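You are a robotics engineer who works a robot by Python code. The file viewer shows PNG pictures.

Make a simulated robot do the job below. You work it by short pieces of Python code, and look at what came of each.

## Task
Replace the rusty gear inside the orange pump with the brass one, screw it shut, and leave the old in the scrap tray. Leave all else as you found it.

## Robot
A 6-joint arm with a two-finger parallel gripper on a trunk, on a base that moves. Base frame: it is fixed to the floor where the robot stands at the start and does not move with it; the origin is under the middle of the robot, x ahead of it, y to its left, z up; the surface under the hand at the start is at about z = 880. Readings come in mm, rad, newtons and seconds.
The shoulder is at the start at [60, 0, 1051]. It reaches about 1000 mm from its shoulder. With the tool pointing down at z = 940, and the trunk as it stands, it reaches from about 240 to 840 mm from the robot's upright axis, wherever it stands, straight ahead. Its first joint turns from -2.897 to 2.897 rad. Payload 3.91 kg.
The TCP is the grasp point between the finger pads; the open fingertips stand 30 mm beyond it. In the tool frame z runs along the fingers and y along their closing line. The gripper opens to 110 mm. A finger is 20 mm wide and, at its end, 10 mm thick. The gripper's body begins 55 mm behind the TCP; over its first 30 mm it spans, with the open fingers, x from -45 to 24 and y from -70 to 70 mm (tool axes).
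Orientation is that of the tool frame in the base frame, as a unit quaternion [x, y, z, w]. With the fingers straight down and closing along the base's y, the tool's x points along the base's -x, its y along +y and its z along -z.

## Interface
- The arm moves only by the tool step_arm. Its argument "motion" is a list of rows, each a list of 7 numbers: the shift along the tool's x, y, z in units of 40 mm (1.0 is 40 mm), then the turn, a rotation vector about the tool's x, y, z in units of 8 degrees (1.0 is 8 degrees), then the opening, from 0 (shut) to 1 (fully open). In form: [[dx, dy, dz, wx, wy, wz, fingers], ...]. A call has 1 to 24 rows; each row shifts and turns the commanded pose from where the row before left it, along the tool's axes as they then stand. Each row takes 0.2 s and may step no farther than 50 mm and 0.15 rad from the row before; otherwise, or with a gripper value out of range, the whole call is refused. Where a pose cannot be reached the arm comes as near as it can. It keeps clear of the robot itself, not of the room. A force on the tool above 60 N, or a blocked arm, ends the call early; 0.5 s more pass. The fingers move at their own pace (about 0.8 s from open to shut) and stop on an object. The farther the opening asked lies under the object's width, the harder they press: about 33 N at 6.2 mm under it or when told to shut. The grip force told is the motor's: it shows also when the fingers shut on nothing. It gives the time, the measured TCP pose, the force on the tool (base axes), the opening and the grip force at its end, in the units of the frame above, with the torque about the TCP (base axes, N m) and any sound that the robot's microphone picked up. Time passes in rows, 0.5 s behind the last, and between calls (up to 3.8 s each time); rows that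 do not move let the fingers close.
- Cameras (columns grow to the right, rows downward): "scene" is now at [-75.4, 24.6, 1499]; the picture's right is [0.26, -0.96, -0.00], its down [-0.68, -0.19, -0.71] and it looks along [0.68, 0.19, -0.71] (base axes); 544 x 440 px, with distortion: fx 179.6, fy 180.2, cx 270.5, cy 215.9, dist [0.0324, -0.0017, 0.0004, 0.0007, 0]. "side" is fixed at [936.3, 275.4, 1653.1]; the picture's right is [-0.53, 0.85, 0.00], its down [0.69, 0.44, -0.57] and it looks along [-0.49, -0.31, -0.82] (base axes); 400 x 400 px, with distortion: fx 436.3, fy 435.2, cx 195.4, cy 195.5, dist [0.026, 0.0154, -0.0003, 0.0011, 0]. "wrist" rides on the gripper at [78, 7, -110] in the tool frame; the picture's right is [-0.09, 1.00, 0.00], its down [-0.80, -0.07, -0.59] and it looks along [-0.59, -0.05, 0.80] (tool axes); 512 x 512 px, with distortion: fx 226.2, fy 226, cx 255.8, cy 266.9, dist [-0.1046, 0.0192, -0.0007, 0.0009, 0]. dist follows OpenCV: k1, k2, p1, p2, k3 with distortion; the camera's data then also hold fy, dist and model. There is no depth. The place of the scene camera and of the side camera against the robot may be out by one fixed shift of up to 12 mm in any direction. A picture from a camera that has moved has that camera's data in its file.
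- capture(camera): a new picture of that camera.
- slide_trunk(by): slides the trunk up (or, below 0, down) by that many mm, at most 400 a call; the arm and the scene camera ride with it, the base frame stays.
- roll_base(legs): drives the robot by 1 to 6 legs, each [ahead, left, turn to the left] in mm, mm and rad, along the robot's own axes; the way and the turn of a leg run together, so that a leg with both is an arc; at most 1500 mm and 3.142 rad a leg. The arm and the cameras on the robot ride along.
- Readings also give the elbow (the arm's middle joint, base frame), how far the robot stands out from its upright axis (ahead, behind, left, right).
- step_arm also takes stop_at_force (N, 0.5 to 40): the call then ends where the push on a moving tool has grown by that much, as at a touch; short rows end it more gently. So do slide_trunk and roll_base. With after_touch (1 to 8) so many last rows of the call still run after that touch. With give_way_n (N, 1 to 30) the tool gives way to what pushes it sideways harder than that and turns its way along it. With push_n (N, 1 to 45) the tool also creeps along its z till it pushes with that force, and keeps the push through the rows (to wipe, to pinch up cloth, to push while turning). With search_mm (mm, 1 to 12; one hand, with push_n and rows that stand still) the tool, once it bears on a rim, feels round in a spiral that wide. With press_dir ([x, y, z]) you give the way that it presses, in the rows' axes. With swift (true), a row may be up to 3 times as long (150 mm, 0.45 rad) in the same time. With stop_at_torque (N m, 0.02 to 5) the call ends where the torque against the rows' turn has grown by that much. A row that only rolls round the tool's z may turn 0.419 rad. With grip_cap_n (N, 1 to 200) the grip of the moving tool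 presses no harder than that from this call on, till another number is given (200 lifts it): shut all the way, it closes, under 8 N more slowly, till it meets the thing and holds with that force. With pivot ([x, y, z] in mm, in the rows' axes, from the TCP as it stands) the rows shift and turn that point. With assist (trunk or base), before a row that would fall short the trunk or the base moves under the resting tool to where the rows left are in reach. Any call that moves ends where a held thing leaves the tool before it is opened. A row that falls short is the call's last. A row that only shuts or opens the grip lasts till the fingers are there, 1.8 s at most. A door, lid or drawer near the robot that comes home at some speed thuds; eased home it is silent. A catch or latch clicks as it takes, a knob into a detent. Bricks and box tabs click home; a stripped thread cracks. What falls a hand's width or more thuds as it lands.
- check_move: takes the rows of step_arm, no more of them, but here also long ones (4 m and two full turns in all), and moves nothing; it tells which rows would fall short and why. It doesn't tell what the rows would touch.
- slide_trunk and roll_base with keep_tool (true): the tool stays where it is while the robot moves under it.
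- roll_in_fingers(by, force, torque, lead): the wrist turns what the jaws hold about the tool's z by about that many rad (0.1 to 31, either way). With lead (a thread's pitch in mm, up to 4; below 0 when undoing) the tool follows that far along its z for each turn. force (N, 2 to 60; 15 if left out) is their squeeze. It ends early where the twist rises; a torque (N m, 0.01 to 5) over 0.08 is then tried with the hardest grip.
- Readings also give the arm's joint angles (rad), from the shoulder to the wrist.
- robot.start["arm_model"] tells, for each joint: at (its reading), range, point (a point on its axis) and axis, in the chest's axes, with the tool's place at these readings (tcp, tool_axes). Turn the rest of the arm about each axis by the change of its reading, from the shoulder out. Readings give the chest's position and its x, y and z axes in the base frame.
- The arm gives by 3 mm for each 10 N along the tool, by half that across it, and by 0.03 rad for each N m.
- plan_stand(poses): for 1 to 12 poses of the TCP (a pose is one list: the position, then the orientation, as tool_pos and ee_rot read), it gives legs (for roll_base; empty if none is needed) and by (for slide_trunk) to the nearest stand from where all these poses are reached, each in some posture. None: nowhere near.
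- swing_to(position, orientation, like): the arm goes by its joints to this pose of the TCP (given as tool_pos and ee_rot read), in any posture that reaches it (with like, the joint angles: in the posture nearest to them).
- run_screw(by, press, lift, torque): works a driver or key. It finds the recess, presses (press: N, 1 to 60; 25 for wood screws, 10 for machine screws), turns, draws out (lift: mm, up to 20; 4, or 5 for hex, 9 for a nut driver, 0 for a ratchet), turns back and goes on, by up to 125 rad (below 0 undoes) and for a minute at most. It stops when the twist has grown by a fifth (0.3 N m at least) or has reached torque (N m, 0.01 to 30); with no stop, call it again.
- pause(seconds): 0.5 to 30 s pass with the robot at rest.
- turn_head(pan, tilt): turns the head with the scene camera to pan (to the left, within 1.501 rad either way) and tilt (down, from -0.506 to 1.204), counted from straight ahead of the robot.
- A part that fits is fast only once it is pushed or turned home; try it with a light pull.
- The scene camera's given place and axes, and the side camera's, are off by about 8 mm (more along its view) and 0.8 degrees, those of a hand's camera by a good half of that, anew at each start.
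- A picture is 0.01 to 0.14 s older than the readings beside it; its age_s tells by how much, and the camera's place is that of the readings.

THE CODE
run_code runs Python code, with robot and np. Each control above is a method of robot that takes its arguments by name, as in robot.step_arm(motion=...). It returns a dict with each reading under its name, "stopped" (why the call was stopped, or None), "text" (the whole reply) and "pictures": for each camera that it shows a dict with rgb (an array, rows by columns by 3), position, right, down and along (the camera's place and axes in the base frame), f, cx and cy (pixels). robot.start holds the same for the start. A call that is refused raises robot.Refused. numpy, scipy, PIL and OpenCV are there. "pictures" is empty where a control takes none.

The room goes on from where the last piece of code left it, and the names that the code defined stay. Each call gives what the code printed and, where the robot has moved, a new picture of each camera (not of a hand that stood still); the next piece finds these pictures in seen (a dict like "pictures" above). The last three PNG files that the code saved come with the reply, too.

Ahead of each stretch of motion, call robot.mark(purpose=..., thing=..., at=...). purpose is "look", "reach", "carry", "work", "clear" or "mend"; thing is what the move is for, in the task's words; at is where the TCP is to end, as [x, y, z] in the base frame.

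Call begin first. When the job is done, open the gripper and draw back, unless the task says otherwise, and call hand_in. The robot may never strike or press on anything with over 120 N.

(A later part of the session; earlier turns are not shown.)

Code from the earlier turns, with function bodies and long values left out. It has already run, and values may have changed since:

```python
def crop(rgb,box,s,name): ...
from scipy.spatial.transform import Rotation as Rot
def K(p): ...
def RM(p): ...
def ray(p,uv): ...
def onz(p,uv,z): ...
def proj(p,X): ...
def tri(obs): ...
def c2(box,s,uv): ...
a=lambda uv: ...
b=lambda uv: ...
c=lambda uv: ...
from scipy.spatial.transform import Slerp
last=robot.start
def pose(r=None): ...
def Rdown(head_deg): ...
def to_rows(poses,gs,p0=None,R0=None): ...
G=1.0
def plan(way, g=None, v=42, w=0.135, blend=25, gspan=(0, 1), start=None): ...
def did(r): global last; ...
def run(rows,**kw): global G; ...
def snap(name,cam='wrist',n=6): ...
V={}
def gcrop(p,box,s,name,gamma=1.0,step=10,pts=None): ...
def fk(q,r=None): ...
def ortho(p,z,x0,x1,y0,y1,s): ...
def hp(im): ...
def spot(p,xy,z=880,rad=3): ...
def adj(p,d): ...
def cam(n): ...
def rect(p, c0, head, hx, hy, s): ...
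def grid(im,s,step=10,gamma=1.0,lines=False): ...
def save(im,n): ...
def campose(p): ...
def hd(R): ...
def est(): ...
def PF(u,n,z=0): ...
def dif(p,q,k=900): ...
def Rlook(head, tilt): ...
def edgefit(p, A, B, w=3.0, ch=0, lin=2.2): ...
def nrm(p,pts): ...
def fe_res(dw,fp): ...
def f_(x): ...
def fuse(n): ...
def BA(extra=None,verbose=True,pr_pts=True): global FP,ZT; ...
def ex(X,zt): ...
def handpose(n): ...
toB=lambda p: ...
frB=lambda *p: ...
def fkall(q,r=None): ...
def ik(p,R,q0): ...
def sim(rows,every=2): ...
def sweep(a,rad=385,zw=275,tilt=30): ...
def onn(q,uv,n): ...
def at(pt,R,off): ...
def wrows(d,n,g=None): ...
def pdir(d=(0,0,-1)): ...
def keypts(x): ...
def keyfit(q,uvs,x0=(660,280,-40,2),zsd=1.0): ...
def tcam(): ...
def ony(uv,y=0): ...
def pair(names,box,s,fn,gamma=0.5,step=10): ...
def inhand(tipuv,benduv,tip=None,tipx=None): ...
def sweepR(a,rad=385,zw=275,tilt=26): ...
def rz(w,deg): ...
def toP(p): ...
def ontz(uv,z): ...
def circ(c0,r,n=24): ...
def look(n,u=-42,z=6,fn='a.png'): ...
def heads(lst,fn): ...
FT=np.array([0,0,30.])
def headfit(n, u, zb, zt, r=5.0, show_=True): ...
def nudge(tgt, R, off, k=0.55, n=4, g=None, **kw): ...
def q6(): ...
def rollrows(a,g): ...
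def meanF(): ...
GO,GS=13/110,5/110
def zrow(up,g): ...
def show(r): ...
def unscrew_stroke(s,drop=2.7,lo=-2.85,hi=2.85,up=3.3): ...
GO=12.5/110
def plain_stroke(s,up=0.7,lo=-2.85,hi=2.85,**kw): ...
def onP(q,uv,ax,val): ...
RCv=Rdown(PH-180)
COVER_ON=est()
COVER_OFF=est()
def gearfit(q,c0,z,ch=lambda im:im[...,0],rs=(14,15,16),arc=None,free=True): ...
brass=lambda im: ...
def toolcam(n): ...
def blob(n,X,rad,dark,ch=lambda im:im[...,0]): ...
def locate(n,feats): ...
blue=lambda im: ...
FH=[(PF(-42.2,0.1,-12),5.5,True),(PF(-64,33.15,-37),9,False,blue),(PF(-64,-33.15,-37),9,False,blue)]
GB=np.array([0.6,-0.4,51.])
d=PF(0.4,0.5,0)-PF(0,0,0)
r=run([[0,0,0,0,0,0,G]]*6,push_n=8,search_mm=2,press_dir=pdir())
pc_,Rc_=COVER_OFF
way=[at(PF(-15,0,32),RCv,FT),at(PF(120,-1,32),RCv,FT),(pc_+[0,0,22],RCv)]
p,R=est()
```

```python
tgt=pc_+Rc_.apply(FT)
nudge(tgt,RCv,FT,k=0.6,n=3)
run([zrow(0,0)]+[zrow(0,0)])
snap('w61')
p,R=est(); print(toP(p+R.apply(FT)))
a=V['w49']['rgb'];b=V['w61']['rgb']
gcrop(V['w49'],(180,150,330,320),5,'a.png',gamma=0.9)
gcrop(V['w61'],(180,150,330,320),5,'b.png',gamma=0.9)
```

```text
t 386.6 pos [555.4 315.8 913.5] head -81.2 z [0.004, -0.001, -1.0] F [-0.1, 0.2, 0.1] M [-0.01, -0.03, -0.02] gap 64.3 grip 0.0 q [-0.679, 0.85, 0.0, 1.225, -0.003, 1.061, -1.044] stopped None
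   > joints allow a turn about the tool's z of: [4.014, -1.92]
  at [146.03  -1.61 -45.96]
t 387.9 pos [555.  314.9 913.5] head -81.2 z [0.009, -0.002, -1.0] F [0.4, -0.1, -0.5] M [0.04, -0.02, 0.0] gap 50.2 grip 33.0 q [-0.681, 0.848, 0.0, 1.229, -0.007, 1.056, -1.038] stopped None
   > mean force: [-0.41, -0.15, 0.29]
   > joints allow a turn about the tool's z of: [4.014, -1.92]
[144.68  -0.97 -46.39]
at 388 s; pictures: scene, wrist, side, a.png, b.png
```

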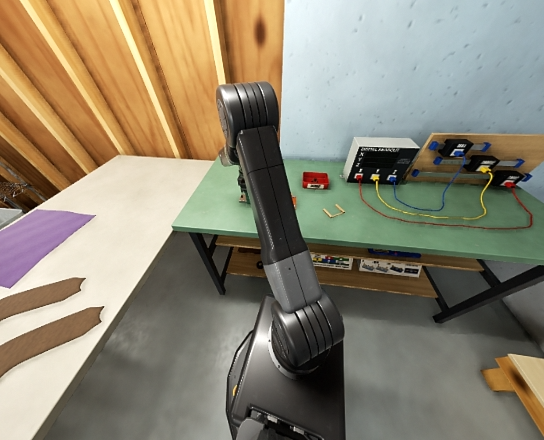

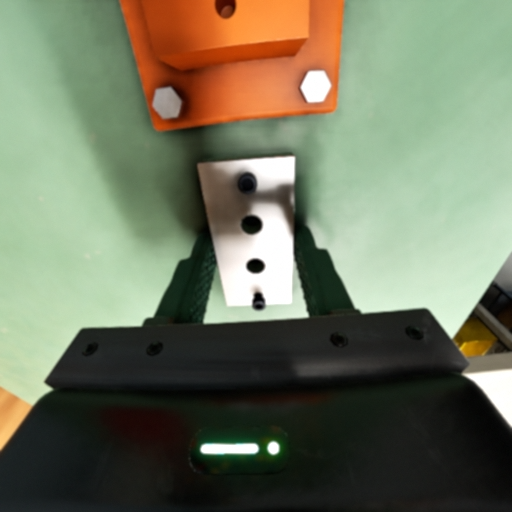

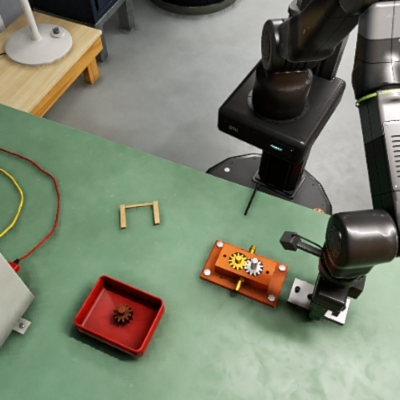

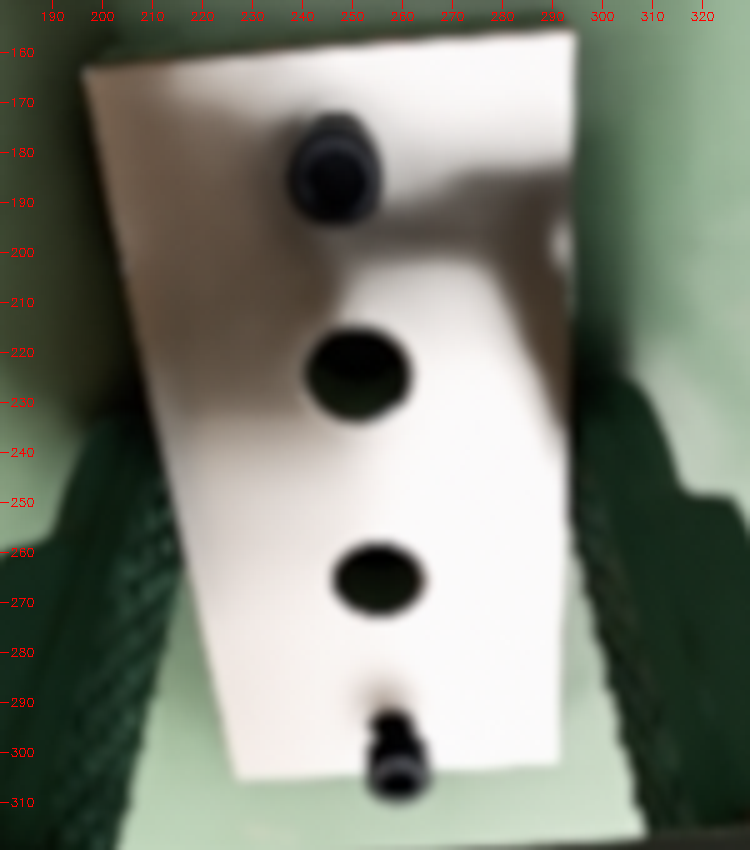

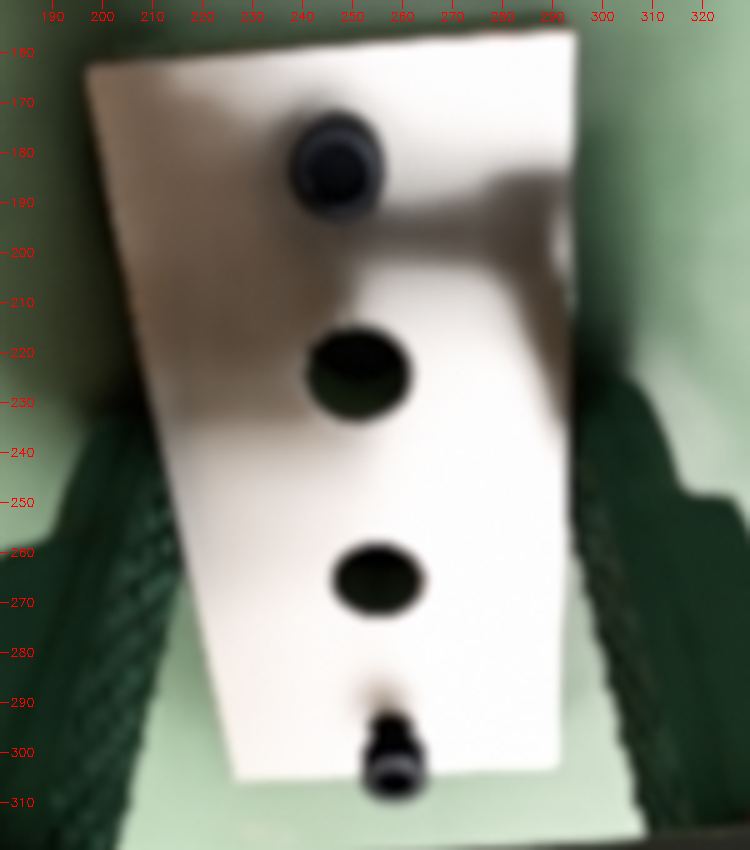

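```python
robot.mark(purpose='carry',thing='pump cover',at=[float(v) for v in COVER_ON[0]])
way=[at(PF(145,-1,42),RCv,FT),at(PF(1.8,0,42),RCv,FT),at(PF(1.8,0,26),RCv,FT)]
run(plan(way,v=24,blend=16,start=est()))
snap('w62')
p,R=est(); print(toP(p+R.apply(FT)))
for n in ['w46','w47','w48','w62']:
    q,Rq=locate(n,FH[1:]); print(n,toP(q+Rq.apply(FT)),hd(Rq),Rq.apply([0,0,1]).round(4))
pair(['w48','w62'],(170,110,340,320),4,'a.png',gamma=0.9)
```

```text
t 390.7 pos [574.8 174.4 988.1] head -81.2 z [-0.001, -0.004, -1.0] F [-0.6, -0.2, -3.0] M [-0.01, 0.04, 0.01] gap 50.2 grip 32.7 q [-0.447, 0.672, 0.0, 1.314, -0.003, 1.155, -1.276] stopped None
   > joints allow a turn about the tool's z of: [4.189, -1.745]
[ 2.83  0.26 27.81]
  fit [-0.3  0.1  0.2 -0.3 -0.4 -1.   0.2  0.2 -0.2  0.1]
w46 [ 1.35 -0.3  -5.9 ] -81.29713139081737 [-0. -0. -1.]
  fit [-0.1 -0.   0.1  0.  -0.3  0.   0.2 -0.1 -0.1 -0.1]
w47 [ 0.94 -0.38  1.9 ] -81.27275170502107 [-0. -0. -1.]
  fit [ 0.5  0.3 -0.6 -0.5 -0.  -0.6 -1.5  0.5 -0.2  0.3]
w48 [ 0.87  0.18 25.98] -81.28522169622136 [ 0. -0. -1.]
  fit [ 0.2  0.7 -0.1 -0.7  0.9 -0.3 -0.3  0.2 -0.   0.6]
w62 [ 1.9   0.62 27.57] -81.3176826686713 [-0. -0. -1.]
at 391 s; pictures: scene, wrist, side, a.png
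```

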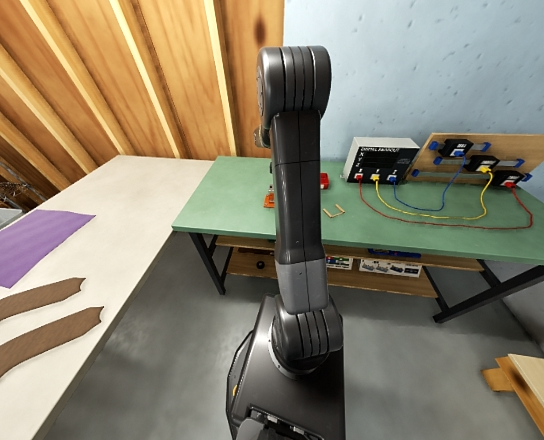

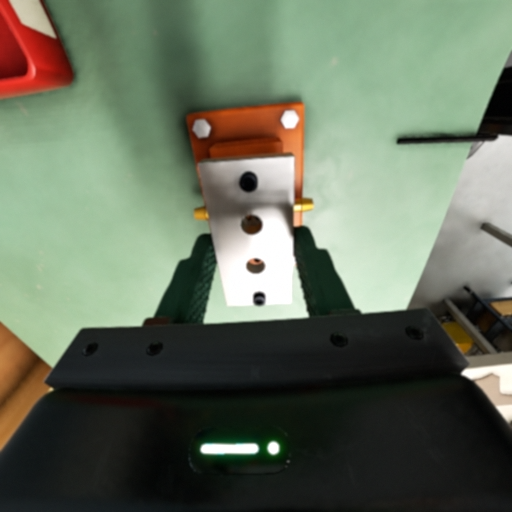

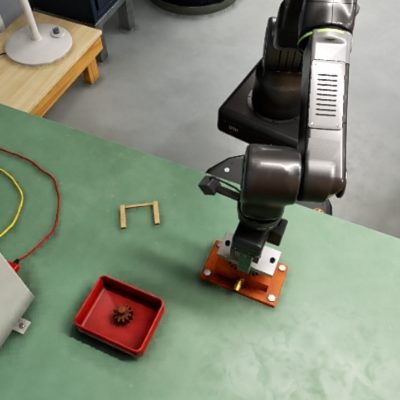

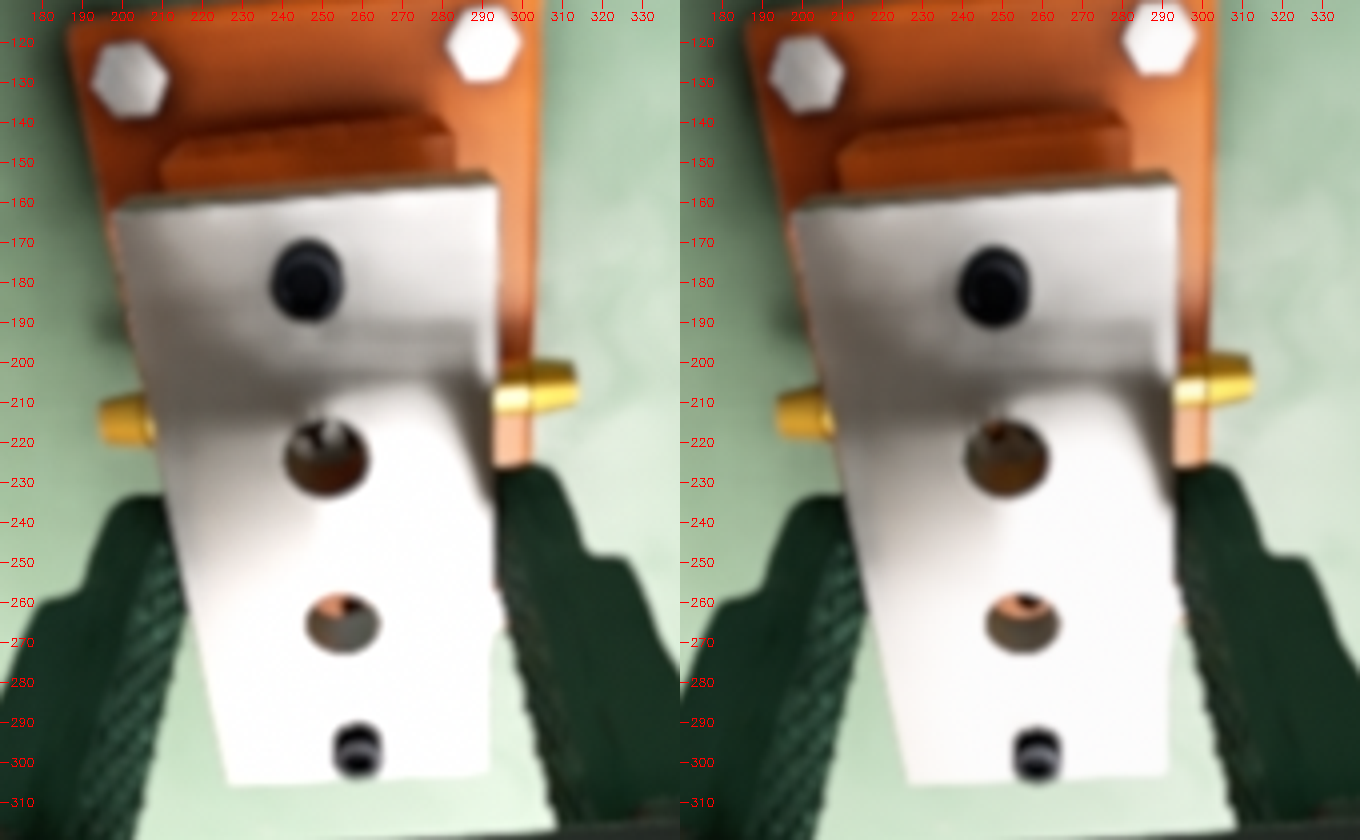

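```python
dP=lambda u,n,z:PF(u,n,z)-PF(0,0,0)
r=run(wrows(dP(-0.35,-0.6,-4),1)+wrows(dP(0,0,-21),5),stop_at_force=5)
snap('w63')
p,R=est(); print(toP(p+R.apply(FT)))
for n in ['w63']:
    q,Rq=locate(n,FH[1:]); print(n,toP(q+Rq.apply(FT)),hd(Rq),Rq.apply([0,0,1]).round(4))
pair(['w47','w63'],(170,110,340,320),4,'a.png',gamma=0.9)
```

```text
t 392.4 pos [576.1 173.9 962.8] head -81.2 z [-0.001, -0.004, -1.0] F [0.5, -0.4, -1.8] M [0.01, -0.04, 0.02] gap 50.2 grip 32.7 q [-0.443, 0.703, 0.0, 1.337, -0.003, 1.101, -1.278] stopped None
   > joints allow a turn about the tool's z of: [4.189, -1.745]
[ 1.87 -0.    2.59]
  fit [-0.  -0.  -0.1  0.  -0.6  0.  -0.1  0.  -0.2 -0.1]
w63 [0.93 0.05 2.48] -81.33118916901567 [-0. -0. -1.]
at 392 s; pictures: scene, wrist, side, a.png
```

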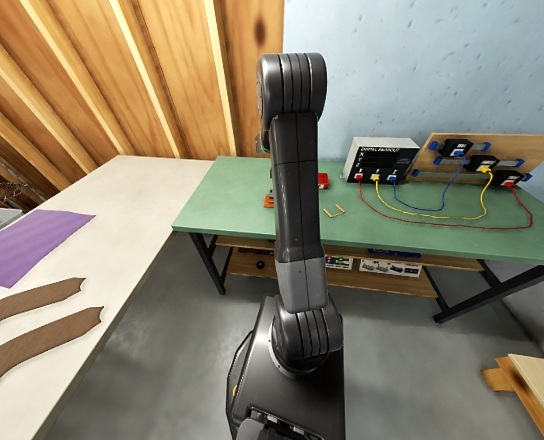

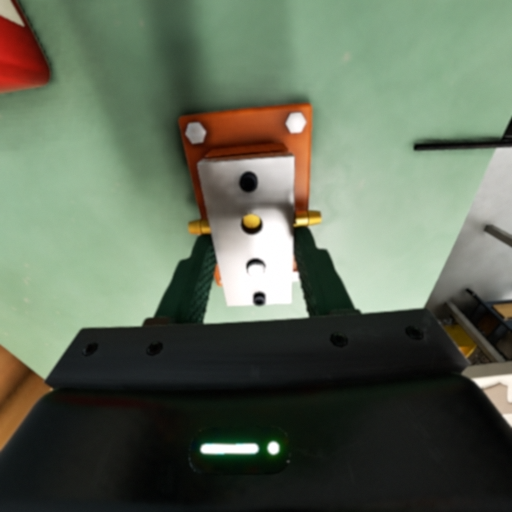

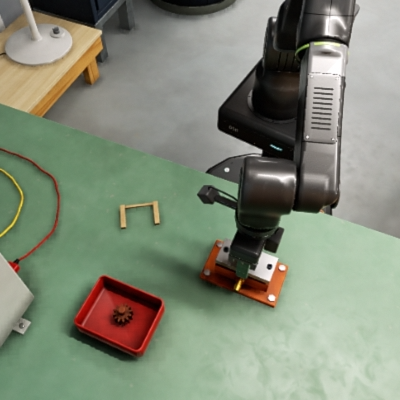

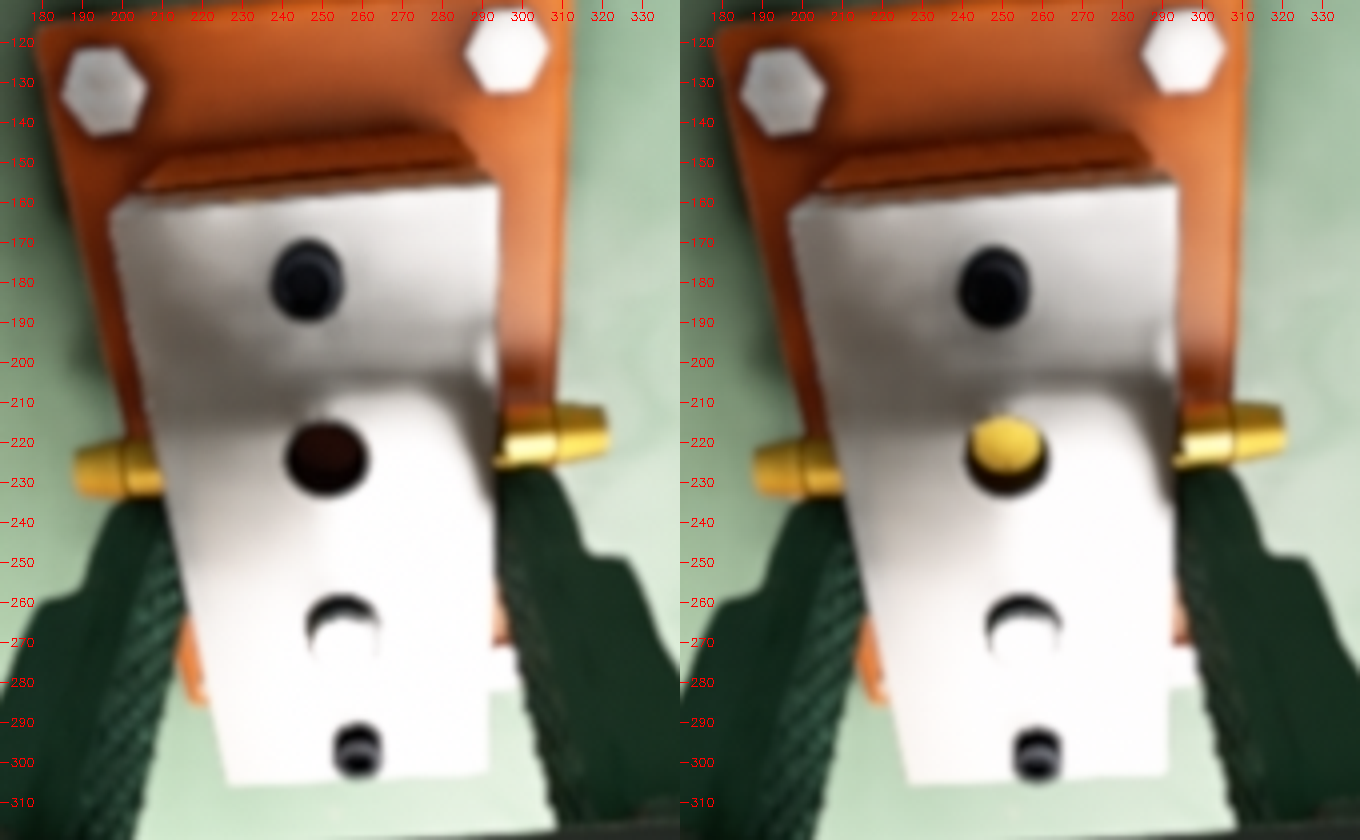

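```python
r=run(wrows(dP(0.3,-0.25,-3),1)+wrows(dP(0,0,-8),5),stop_at_force=6)
snap('w64')
p,R=est(); print(toP(p+R.apply(FT)))
for n in ['w64']:
    q,Rq=locate(n,FH[1:]); print(n,toP(q+Rq.apply(FT)),hd(Rq),Rq.apply([0,0,1]).round(4))
pair(['w46','w64'],(170,110,340,320),4,'a.png',gamma=0.9)
```

```text
t 394.4 pos [575.4 173.1 953.7] head -81.2 z [0.002, -0.004, -1.0] F [-0.3, -1.9, -0.7] M [-0.01, 0.0, 0.02] gap 49.6 grip 32.4 q [-0.445, 0.716, 0.0, 1.346, -0.003, 1.079, -1.276] stopped stopped in row 6: the force on the tool changed by as much as was asked; the commanded pose now lies on the row's line, as far along as the tool got
   > joints allow a turn about the tool's z of: [4.189, -1.745]
   > stopped in row 6: the force on the tool changed by as much as was asked; the commanded pose now lies on the row's line, as far along as the tool got
[ 2.12  0.18 -6.15]
  fit [-0.   0.5 -0.1 -0.6 -0.2 -0.3 -0.1  0.1 -0.3  0.4]
w64 [ 1.86  0.01 -6.03] -81.22474152475446 [ 0. -0. -1.]
at 394 s; pictures: scene, wrist, side, a.png
```

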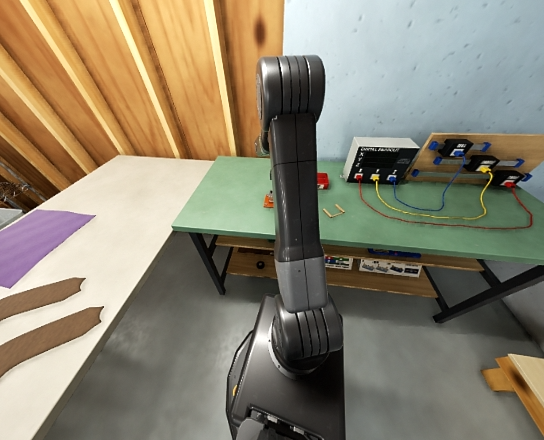

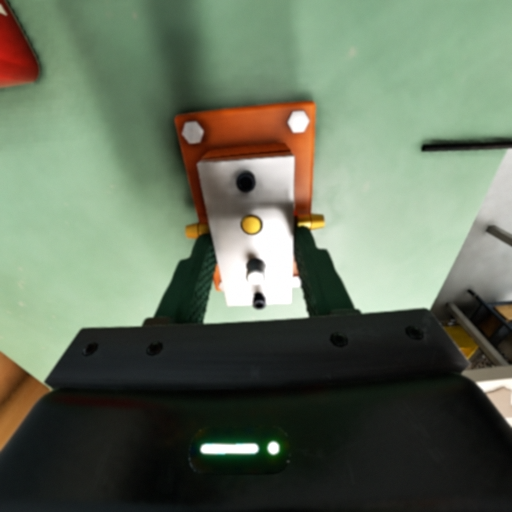

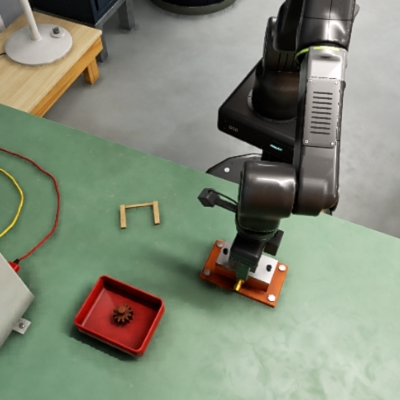

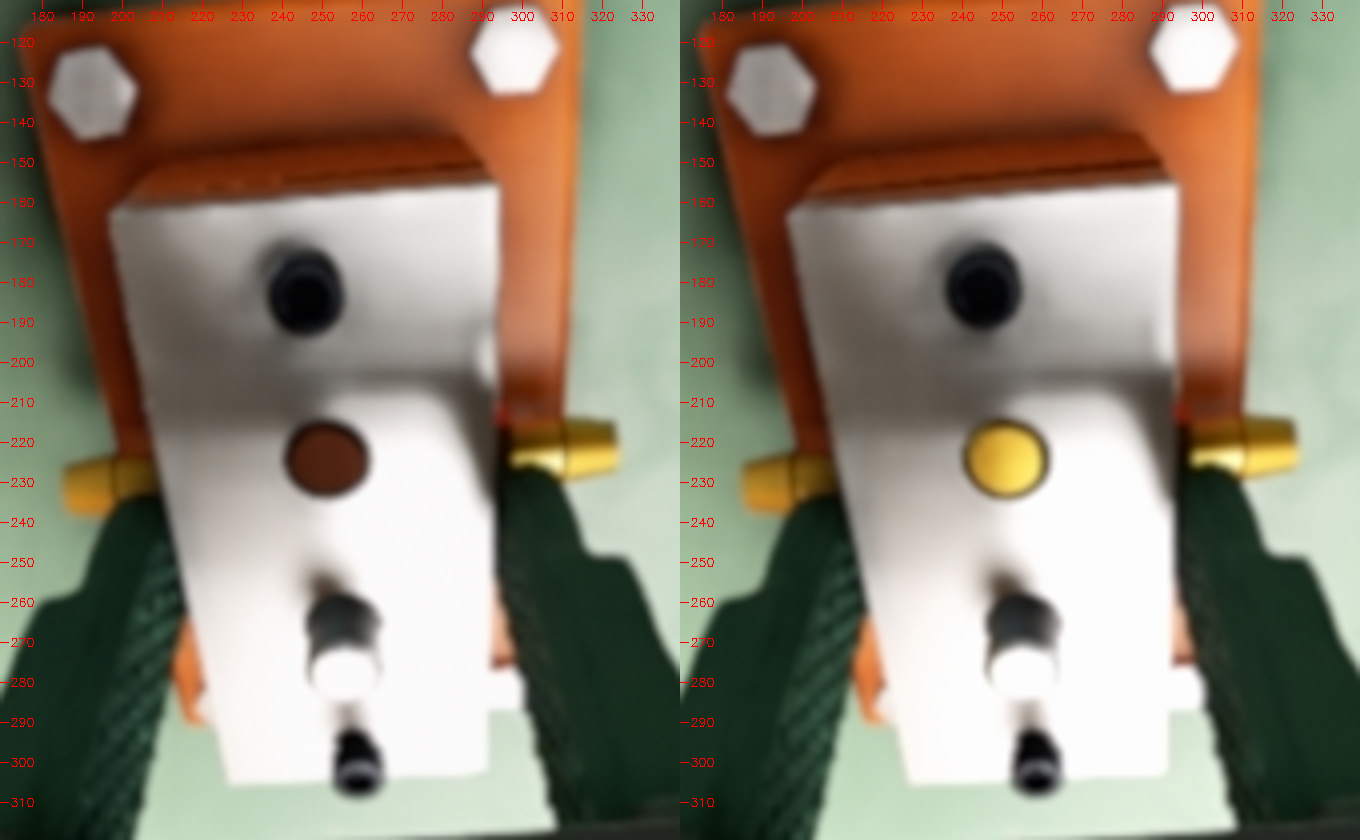

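```python
robot.mark(purpose='clear',thing='pump cover',at=[float(v) for v in at(PF(-5,0,12),RCv,FT)[0]])
run([zrow(0,57/110)])
robot.mark(purpose='reach',thing='cover screw',at=[float(v) for v in at(PF(-42,0,6.5),RCv,FT)[0]])
way=[at(PF(1.8,0,16),RCv,FT),at(PF(-42,0,16),RCv,FT)]
run(plan(way,g=16/110,v=14,blend=8,gspan=(0.35,1.0),start=est()))
snap('w65')
p,R=est(); print(toP(p+R.apply(FT)))
for n in ['w65']:
    q,Rq=locate(n,FH[1:]); print(n,toP(q+Rq.apply(FT)),hd(Rq),Rq.apply([0,0,1]).round(4))
gcrop(V['w65'],(196,150,316,290),6,'a.png',gamma=0.7)
```

```text
t 394.9 pos [575.4 173.4 954.4] head -81.2 z [0.002, -0.004, -1.0] F [0.2, 0.4, 0.1] M [0.0, 0.0, 0.0] gap 57.0 grip 0.1 q [-0.447, 0.716, 0.0, 1.346, -0.003, 1.08, -1.276] stopped None
   > mean force: [0.0, -0.96, -0.28]
   > joints allow a turn about the tool's z of: [4.189, -1.745]
t 396.4 pos [582.5 128.5 974.5] head -81.7 z [-0.008, 0.007, -1.0] F [-0.6, -0.7, 0.4] M [0.01, -0.01, -0.01] gap 15.7 grip 0.0 q [-0.361, 0.679, 0.0, 1.344, 0.009, 1.119, -1.358] stopped None
   > joints allow a turn about the tool's z of: [4.363, -1.571]
[-42.98   0.2   14.14]
  fit [ 0.3 -0.1 -0.4  0.1 -0.3 -0.  -0.7  0.1 -0.1 -0.1]
w65 [-43.61   0.19  14.27] -81.73619403842555 [-0.01  0.01 -1.  ]
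at 396 s; pictures: scene, wrist, side, a.png
```

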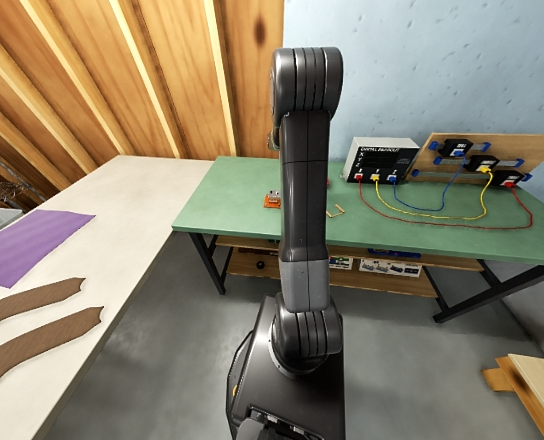

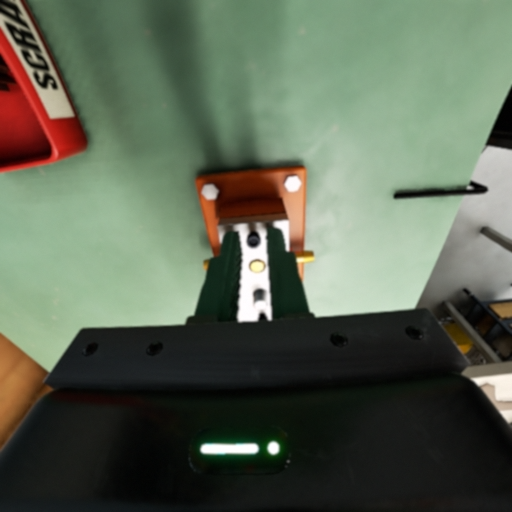

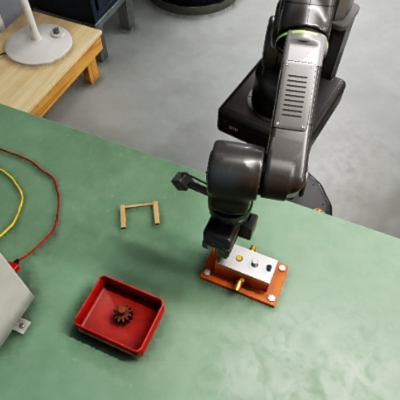

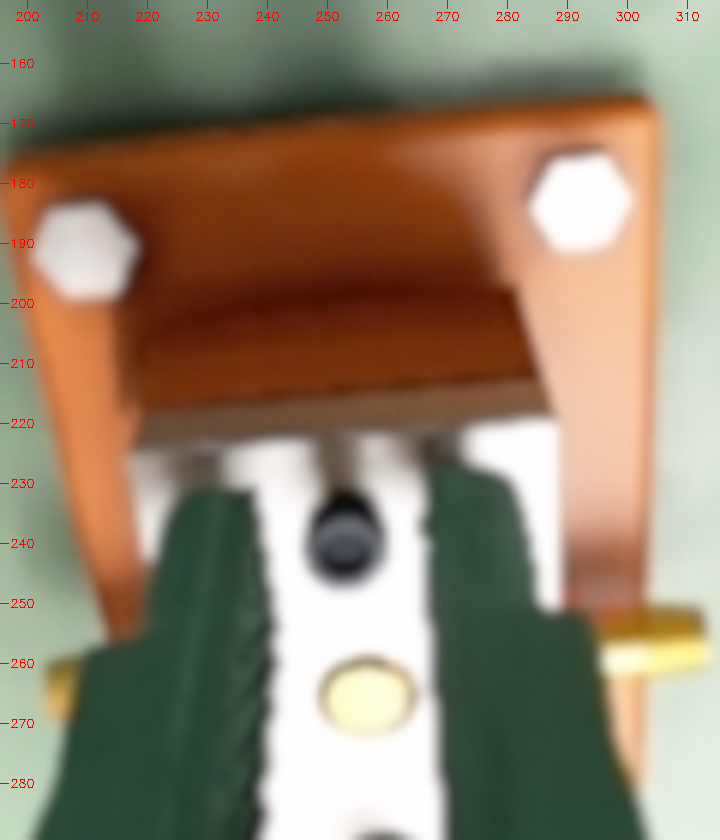

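```python
print([toP(f[0]) for f in FH])
p,R=est()
Rh=Slerp([0,1],Rot.concatenate([R,RCv]))(0.6)
run(plan([at(PF(-42.1,0.05,6.5),Rh,FT)],g=GO,v=6,start=(p,R)))
snap('w66')
p,R=est(); print(toP(p+R.apply(FT)))
for n in ['w66']:
    q,Rq=locate(n,FH[1:]); print(n,toP(q+Rq.apply(FT)),hd(Rq),Rq.apply([0,0,1]).round(4))
gcrop(V['w66'],(196,150,316,290),6,'a.png',gamma=0.7)
```

```text
[array([-42. ,   0.1, -12. ]), array([-64.4 ,  33.15, -37.  ]), array([-64.4 , -33.15, -37.  ])]
t 397.3 pos [582.4 129.  967. ] head -81.8 z [0.003, -0.003, -1.0] F [0.8, -0.3, -0.8] M [-0.01, -0.01, -0.03] gap 12.8 grip 0.0 q [-0.365, 0.688, 0.0, 1.353, -0.003, 1.098, -1.347] stopped None
   > joints allow a turn about the tool's z of: [4.363, -1.571]
[-42.38  -0.29   7.04]
  fit [ 0.4 -0.4 -0.7  0.2 -1.1 -0.7 -1.4  0.4 -0.3 -0.3]
w66 [-43.48  -1.16   7.63] -81.82348805202466 [ 0. -0. -1.]
at 397 s; pictures: scene, wrist, side, a.png
```

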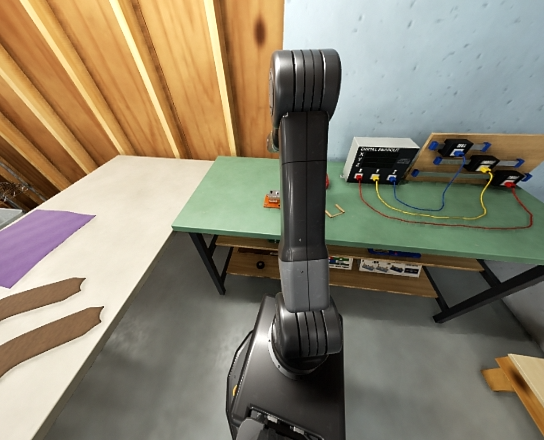

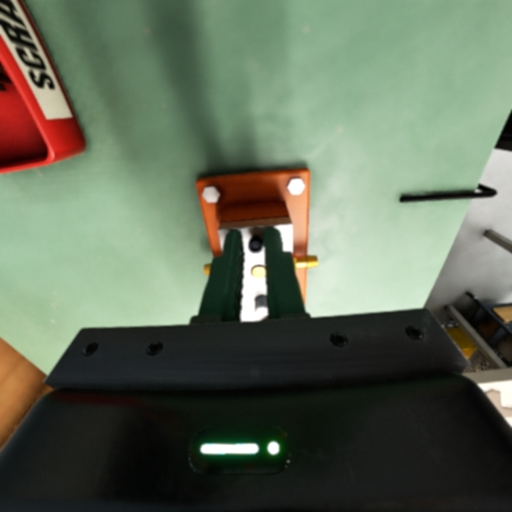

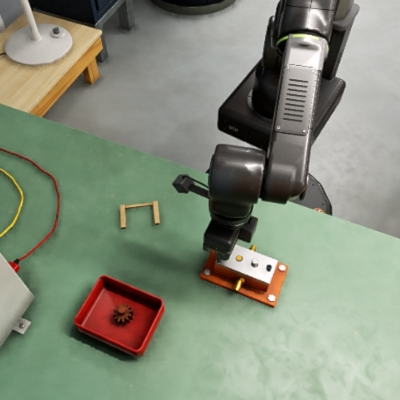

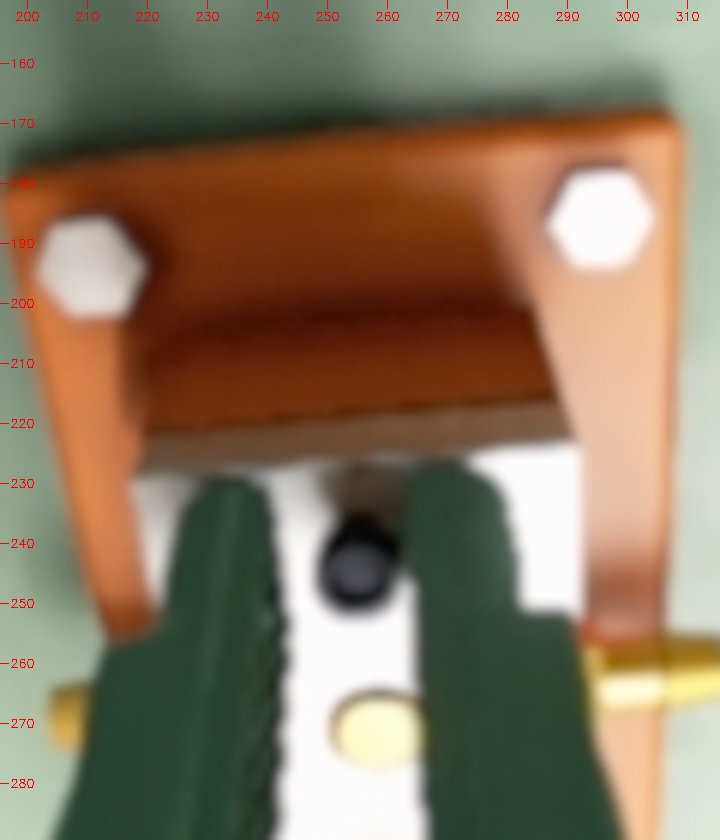

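```python
robot.mark(purpose='work',thing='cover screw',at=[float(v) for v in at(PF(-42,0,3),RCv,FT)[0]])
TIN={'A':0.,'B':0.}
def leadrows(a,g,extra=0.):
    rows=[list(x) for x in rollrows(a,g)]
    for x in rows: x[2]=float((0.8*a/(2*np.pi)+extra)/40/len(rows))
    return rows
run(wrows(dP(0.7,0.7,-1.3),2,GO))
p,R=est(); print(toP(p+R.apply(FT)))
a_=2.85-q6()
run([zrow(0,GS),zrow(-0.8,GS)]+leadrows(a_,GS)+[zrow(0,GS)]*2); TIN['A']+=a_
p,R=est(); print(toP(p+R.apply(FT)),meanF())
snap('w67'); gcrop(V['w67'],(196,180,316,300),6,'a.png',gamma=0.6)
```

```text
t 397.8 pos [581.  129.9 965.8] head -81.8 z [0.003, -0.003, -1.0] F [0.5, -0.2, 0.4] M [-0.03, -0.01, -0.01] gap 12.8 grip 0.0 q [-0.367, 0.686, 0.0, 1.36, -0.005, 1.091, -1.346] stopped None
   > joints allow a turn about the tool's z of: [4.363, -1.571]
[-42.28   0.77   5.27]
t 401.4 pos [582.1 130.1 963.3] head 37.7 z [0.003, -0.003, -1.0] F [3.6, -0.1, 0.7] M [0.03, -0.08, -0.02] gap 9.1 grip 20.8 q [-0.367, 0.689, 0.0, 1.36, -0.005, 1.089, 2.852] stopped None
   > mean force: [3.46, -0.35, 0.73]
   > joints allow a turn about the tool's z of: [0.175, -5.76]
[-42.16  -0.75   3.98] [ 3.46 -0.35  0.73]
at 401 s; pictures: scene, wrist, side, a.png
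```

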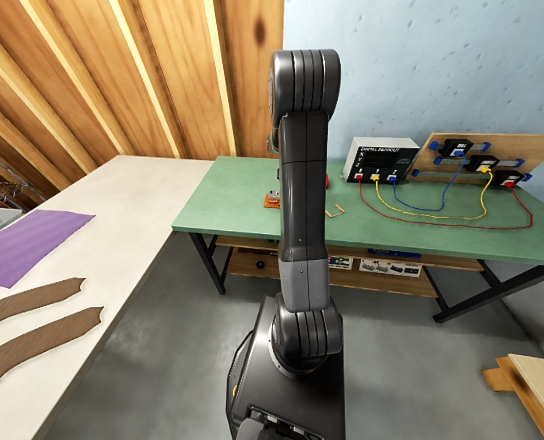

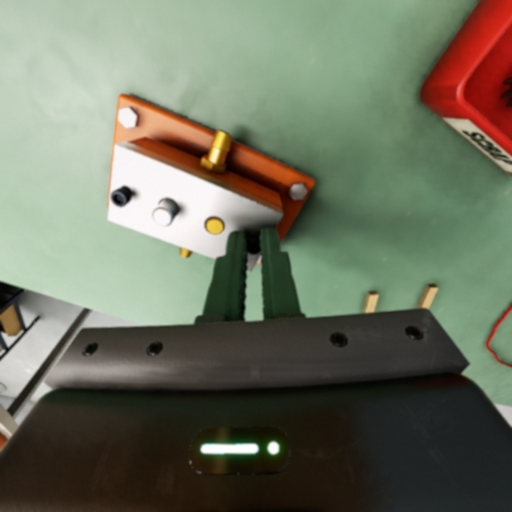

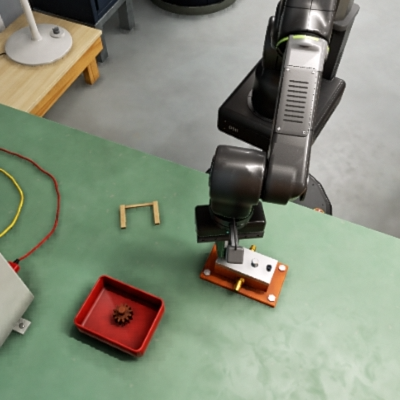

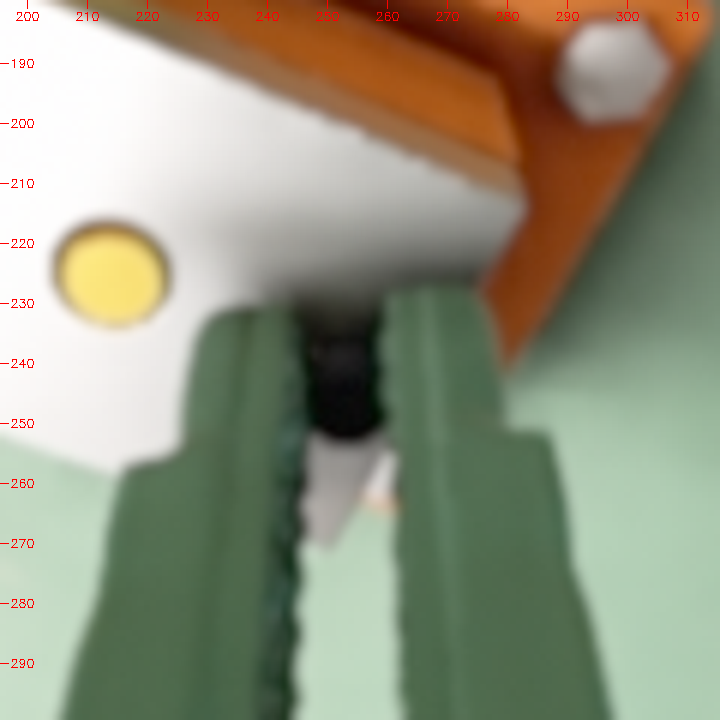

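```python
def in_stroke(s,up=1.4,push=0.7,lo=-2.85,hi=2.85,pull=0,**kw):
    F=meanF()
    run([zrow(0,GO)]+wrows([0.06*F[0],0.06*F[1],up],1,GO)+rollrows(lo-q6(),GO))
    if last['stopped']: return
    f0=last['contact_force']; q0=q6(); a_=hi-q0
    run([zrow(0,GS)]+leadrows(a_,GS,push)+([zrow(pull,GS)]+[zrow(0,GS)]*3 if pull else []),**kw); TIN[s]+=q6()-q0
    p_,R_=est(); print('  t',last['time'],'turns %.2f'%(TIN[s]/6.283),'tip',toP(p_+R_.apply(FT)),'open F',f0,'F',meanF(),'M',last['moment'],'gap',last['finger_gap'],last['stopped'])
QUIET=True
in_stroke('A',up=1.6,push=1.0,pull=3.3)
snap('w68'); gcrop(V['w68'],(196,180,316,300),6,'a.png',gamma=0.6)
```

```text
t 409.5 turns 1.58 tip [-42.05  -0.31   4.94] open F [-0.5, 0.6, -0.2] F [ 3.13  1.52 -9.88] M [0.04, -0.09, -0.01] gap 8.6 None
at 410 s; pictures: scene, wrist, side, a.png
```

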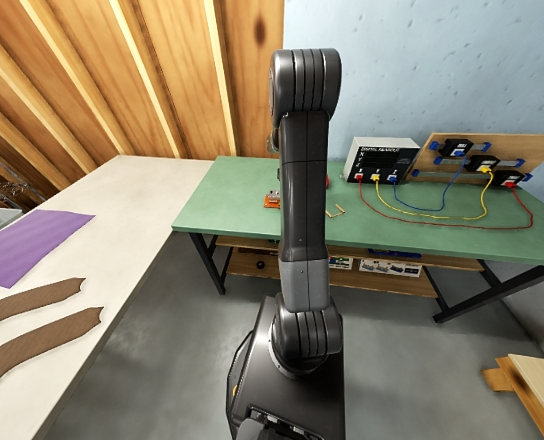

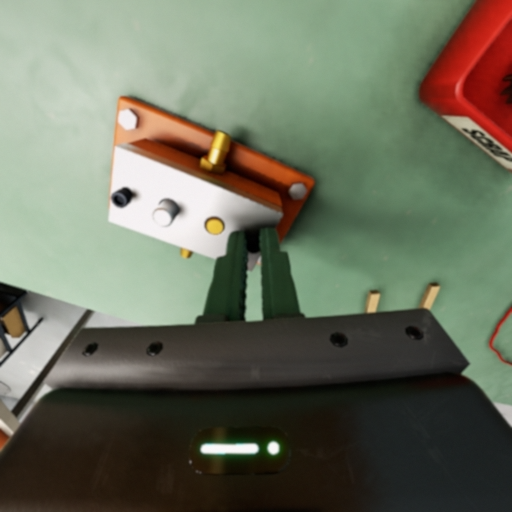

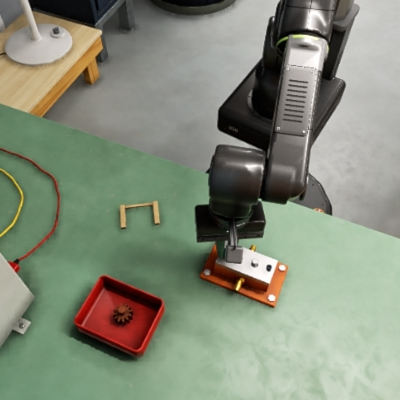

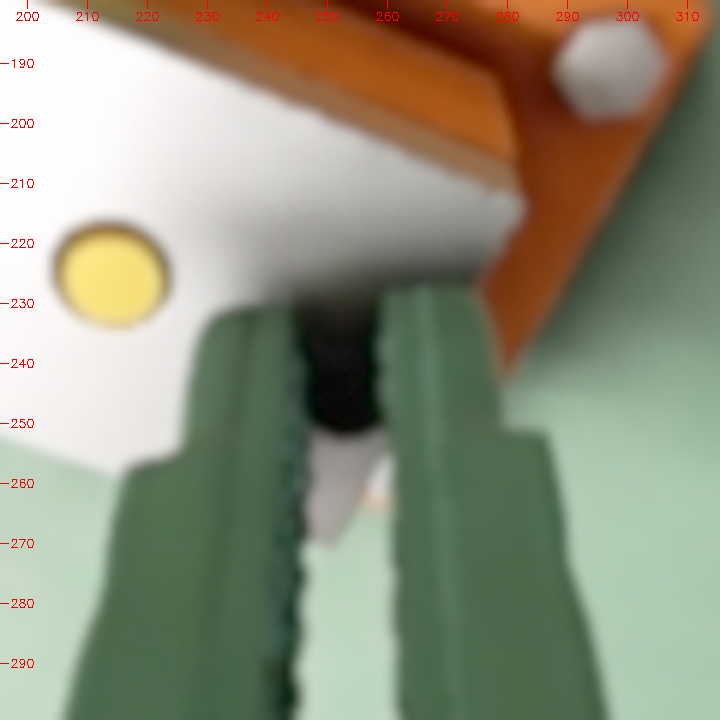

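```python
in_stroke('A',up=-2.6,push=0.2)
for i in range(2):
    if last['stopped']: break
    in_stroke('A',up=0.8,push=0.2)
snap('w69'); gcrop(V['w69'],(196,180,316,300),6,'a.png',gamma=0.6)
```

```text
t 417.4 turns 2.49 tip [-41.61  -0.41   5.72] open F [0.1, 0.4, 0.6] F [ 3.5 -0.9  2. ] M [0.02, -0.06, -0.04] gap 9.1 None
  t 425.1 turns 3.40 tip [-42.05   1.18   4.5 ] open F [-0.7, -0.3, 0.2] F [-3.6 -1.6  0.1] M [-0.07, 0.12, 0.01] gap 8.5 None
  t 433.3 turns 4.31 tip [-42.15  -0.38   3.64] open F [0.6, 0.1, -0.5] F [-0.6  0.1  2.7] M [0.01, 0.03, 0.01] gap 9.1 None
at 433 s; pictures: scene, wrist, side, a.png
```

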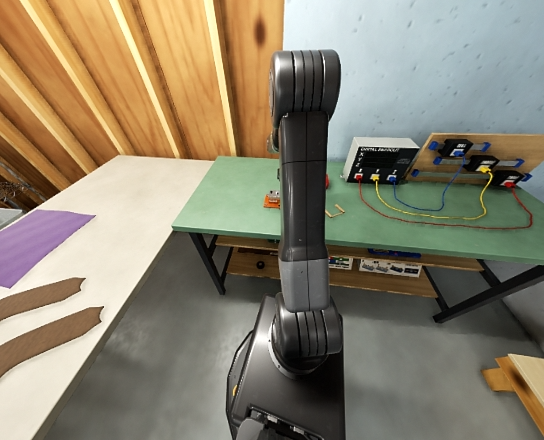

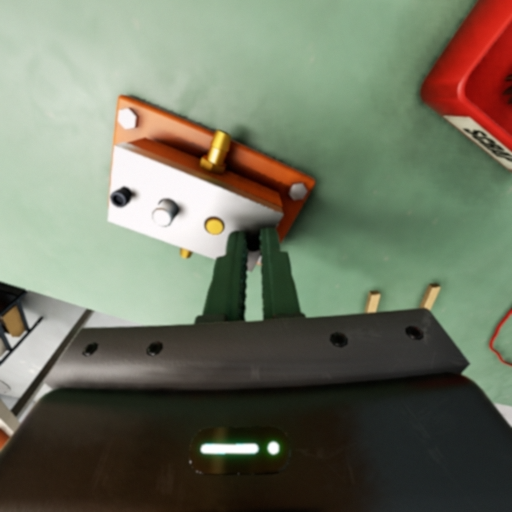

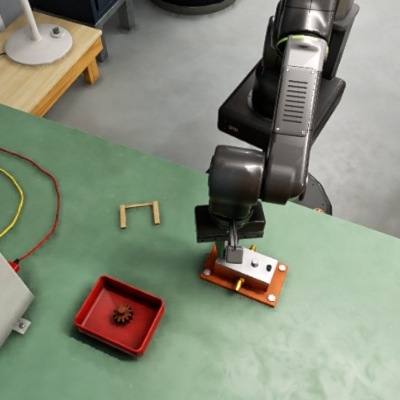

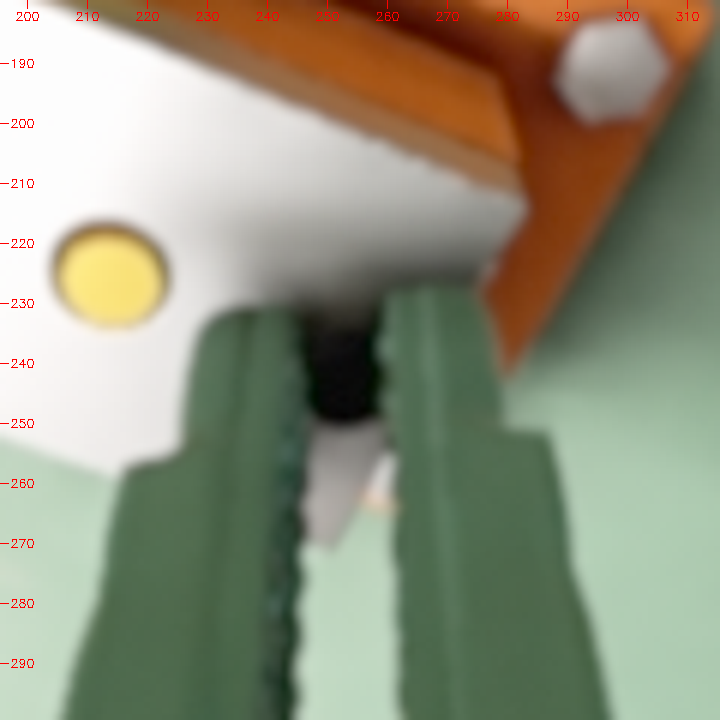

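```python
in_stroke('A',up=0.7,push=0.0,stop_at_torque=0.07)
snap('w70'); gcrop(V['w70'],(196,180,316,300),6,'a.png',gamma=0.6)
```

```text
t 440.8 pos [582.7 130.2 962.6] head 95.4 z [0.001, -0.001, -1.0] F [0.5, -0.8, 0.5] M [0.0, -0.08, -0.01] gap 8.8 grip 18.7 q [-0.365, 0.693, 0.0, 1.356, -0.002, 1.091, 1.841] stopped stopped in row 14: the torque grew by the amount asked; the commanded pose is now the measured one
   > joints allow a turn about the tool's z of: [1.047, -4.712]
   > stopped in row 14: the torque grew by the amount asked; the commanded pose is now the measured one
  t 440.8 turns 5.06 tip [-41.77  -0.28   2.85] open F [-0.6, -0.2, -1.2] F [ 0.5 -0.8  0.5] M [0.0, -0.08, -0.01] gap 8.8 stopped in row 14: the torque grew by the amount asked; the commanded pose is now the measured one
at 441 s; pictures: scene, wrist, side, a.png
```

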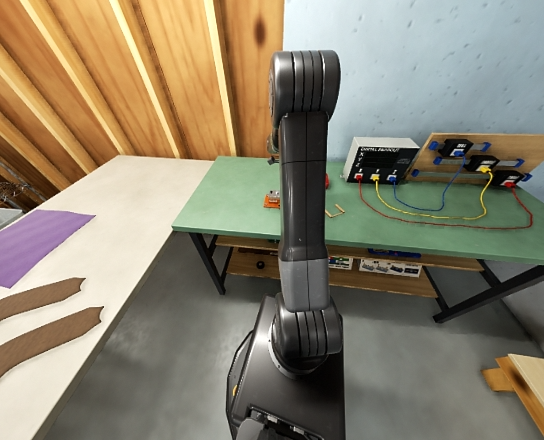

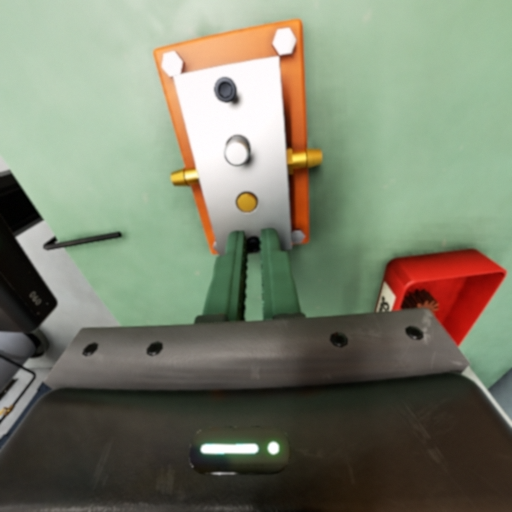

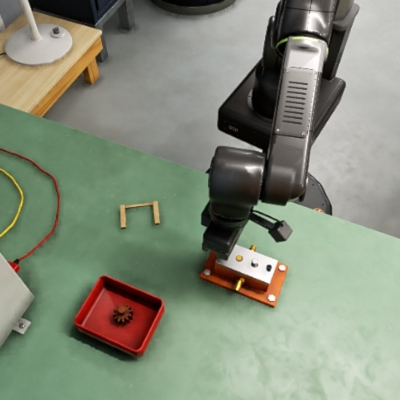

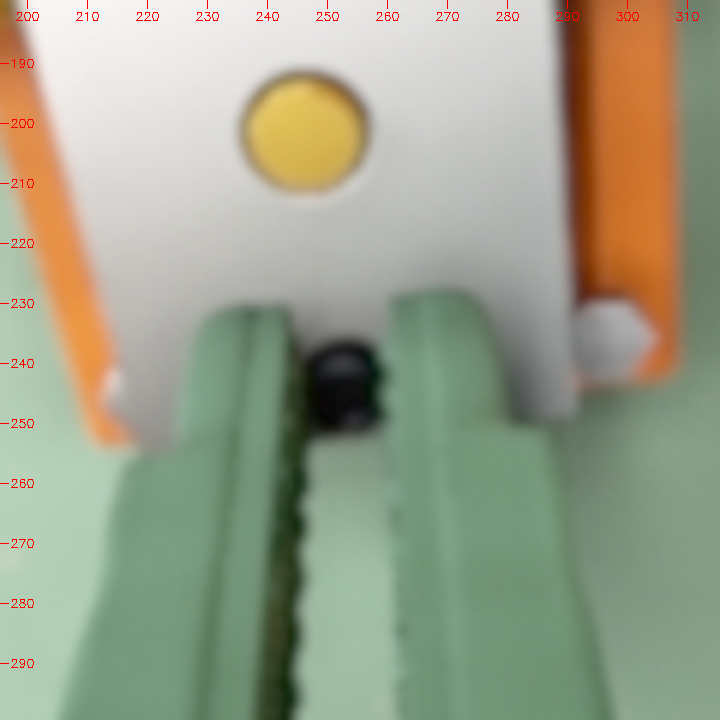

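```python
QUIET=False
robot.mark(purpose='reach',thing='cover screw',at=[float(v) for v in at(PF(42,0,6),RCv,FT)[0]])
p,R=est(); print(hd(R),q6(),R.apply([0,0,1]))
# world path of the TCP, with a pure roll about the tool's own z along the way
def rollpath(p,R,pts,roll,gs):
    rows=[];Rc=R;pc=p
    for q,g in zip(pts,gs):
        d=Rc.inv().apply(q-pc)/40; a=roll/len(pts)
        rows.append([*map(float,d),0,0,float(a/np.radians(8)),float(g)]); Rc=Rc*Rot.from_rotvec([0,0,a]); pc=q
    return rows
uz=[(-42,7),(-42,14),(-38,22),(-28,27),(-12,28),(6,28),(22,28),(34,27),(40.5,25),(42,21)]
pts=[PF(u,0,z+30) for u,z in uz]
rows=[zrow(0,GO)]+rollpath(p,R,pts,-3.09,[GO]*len(pts))
try:
    run(rows)
except robot.Refused as e: print('refused',e)
p,R=est(); print(toP(p+R.apply(FT)))
snap('w71'); gcrop(V['w71'],(196,150,316,290),6,'a.png',gamma=0.7)
```

```text
95.36655201289729 1.841 [ 0. -0. -1.]
refused row 2 steps farther than a row can; nothing moved
[-41.77  -0.28   2.85]
at 441 s; pictures: scene, wrist, side, a.png
```

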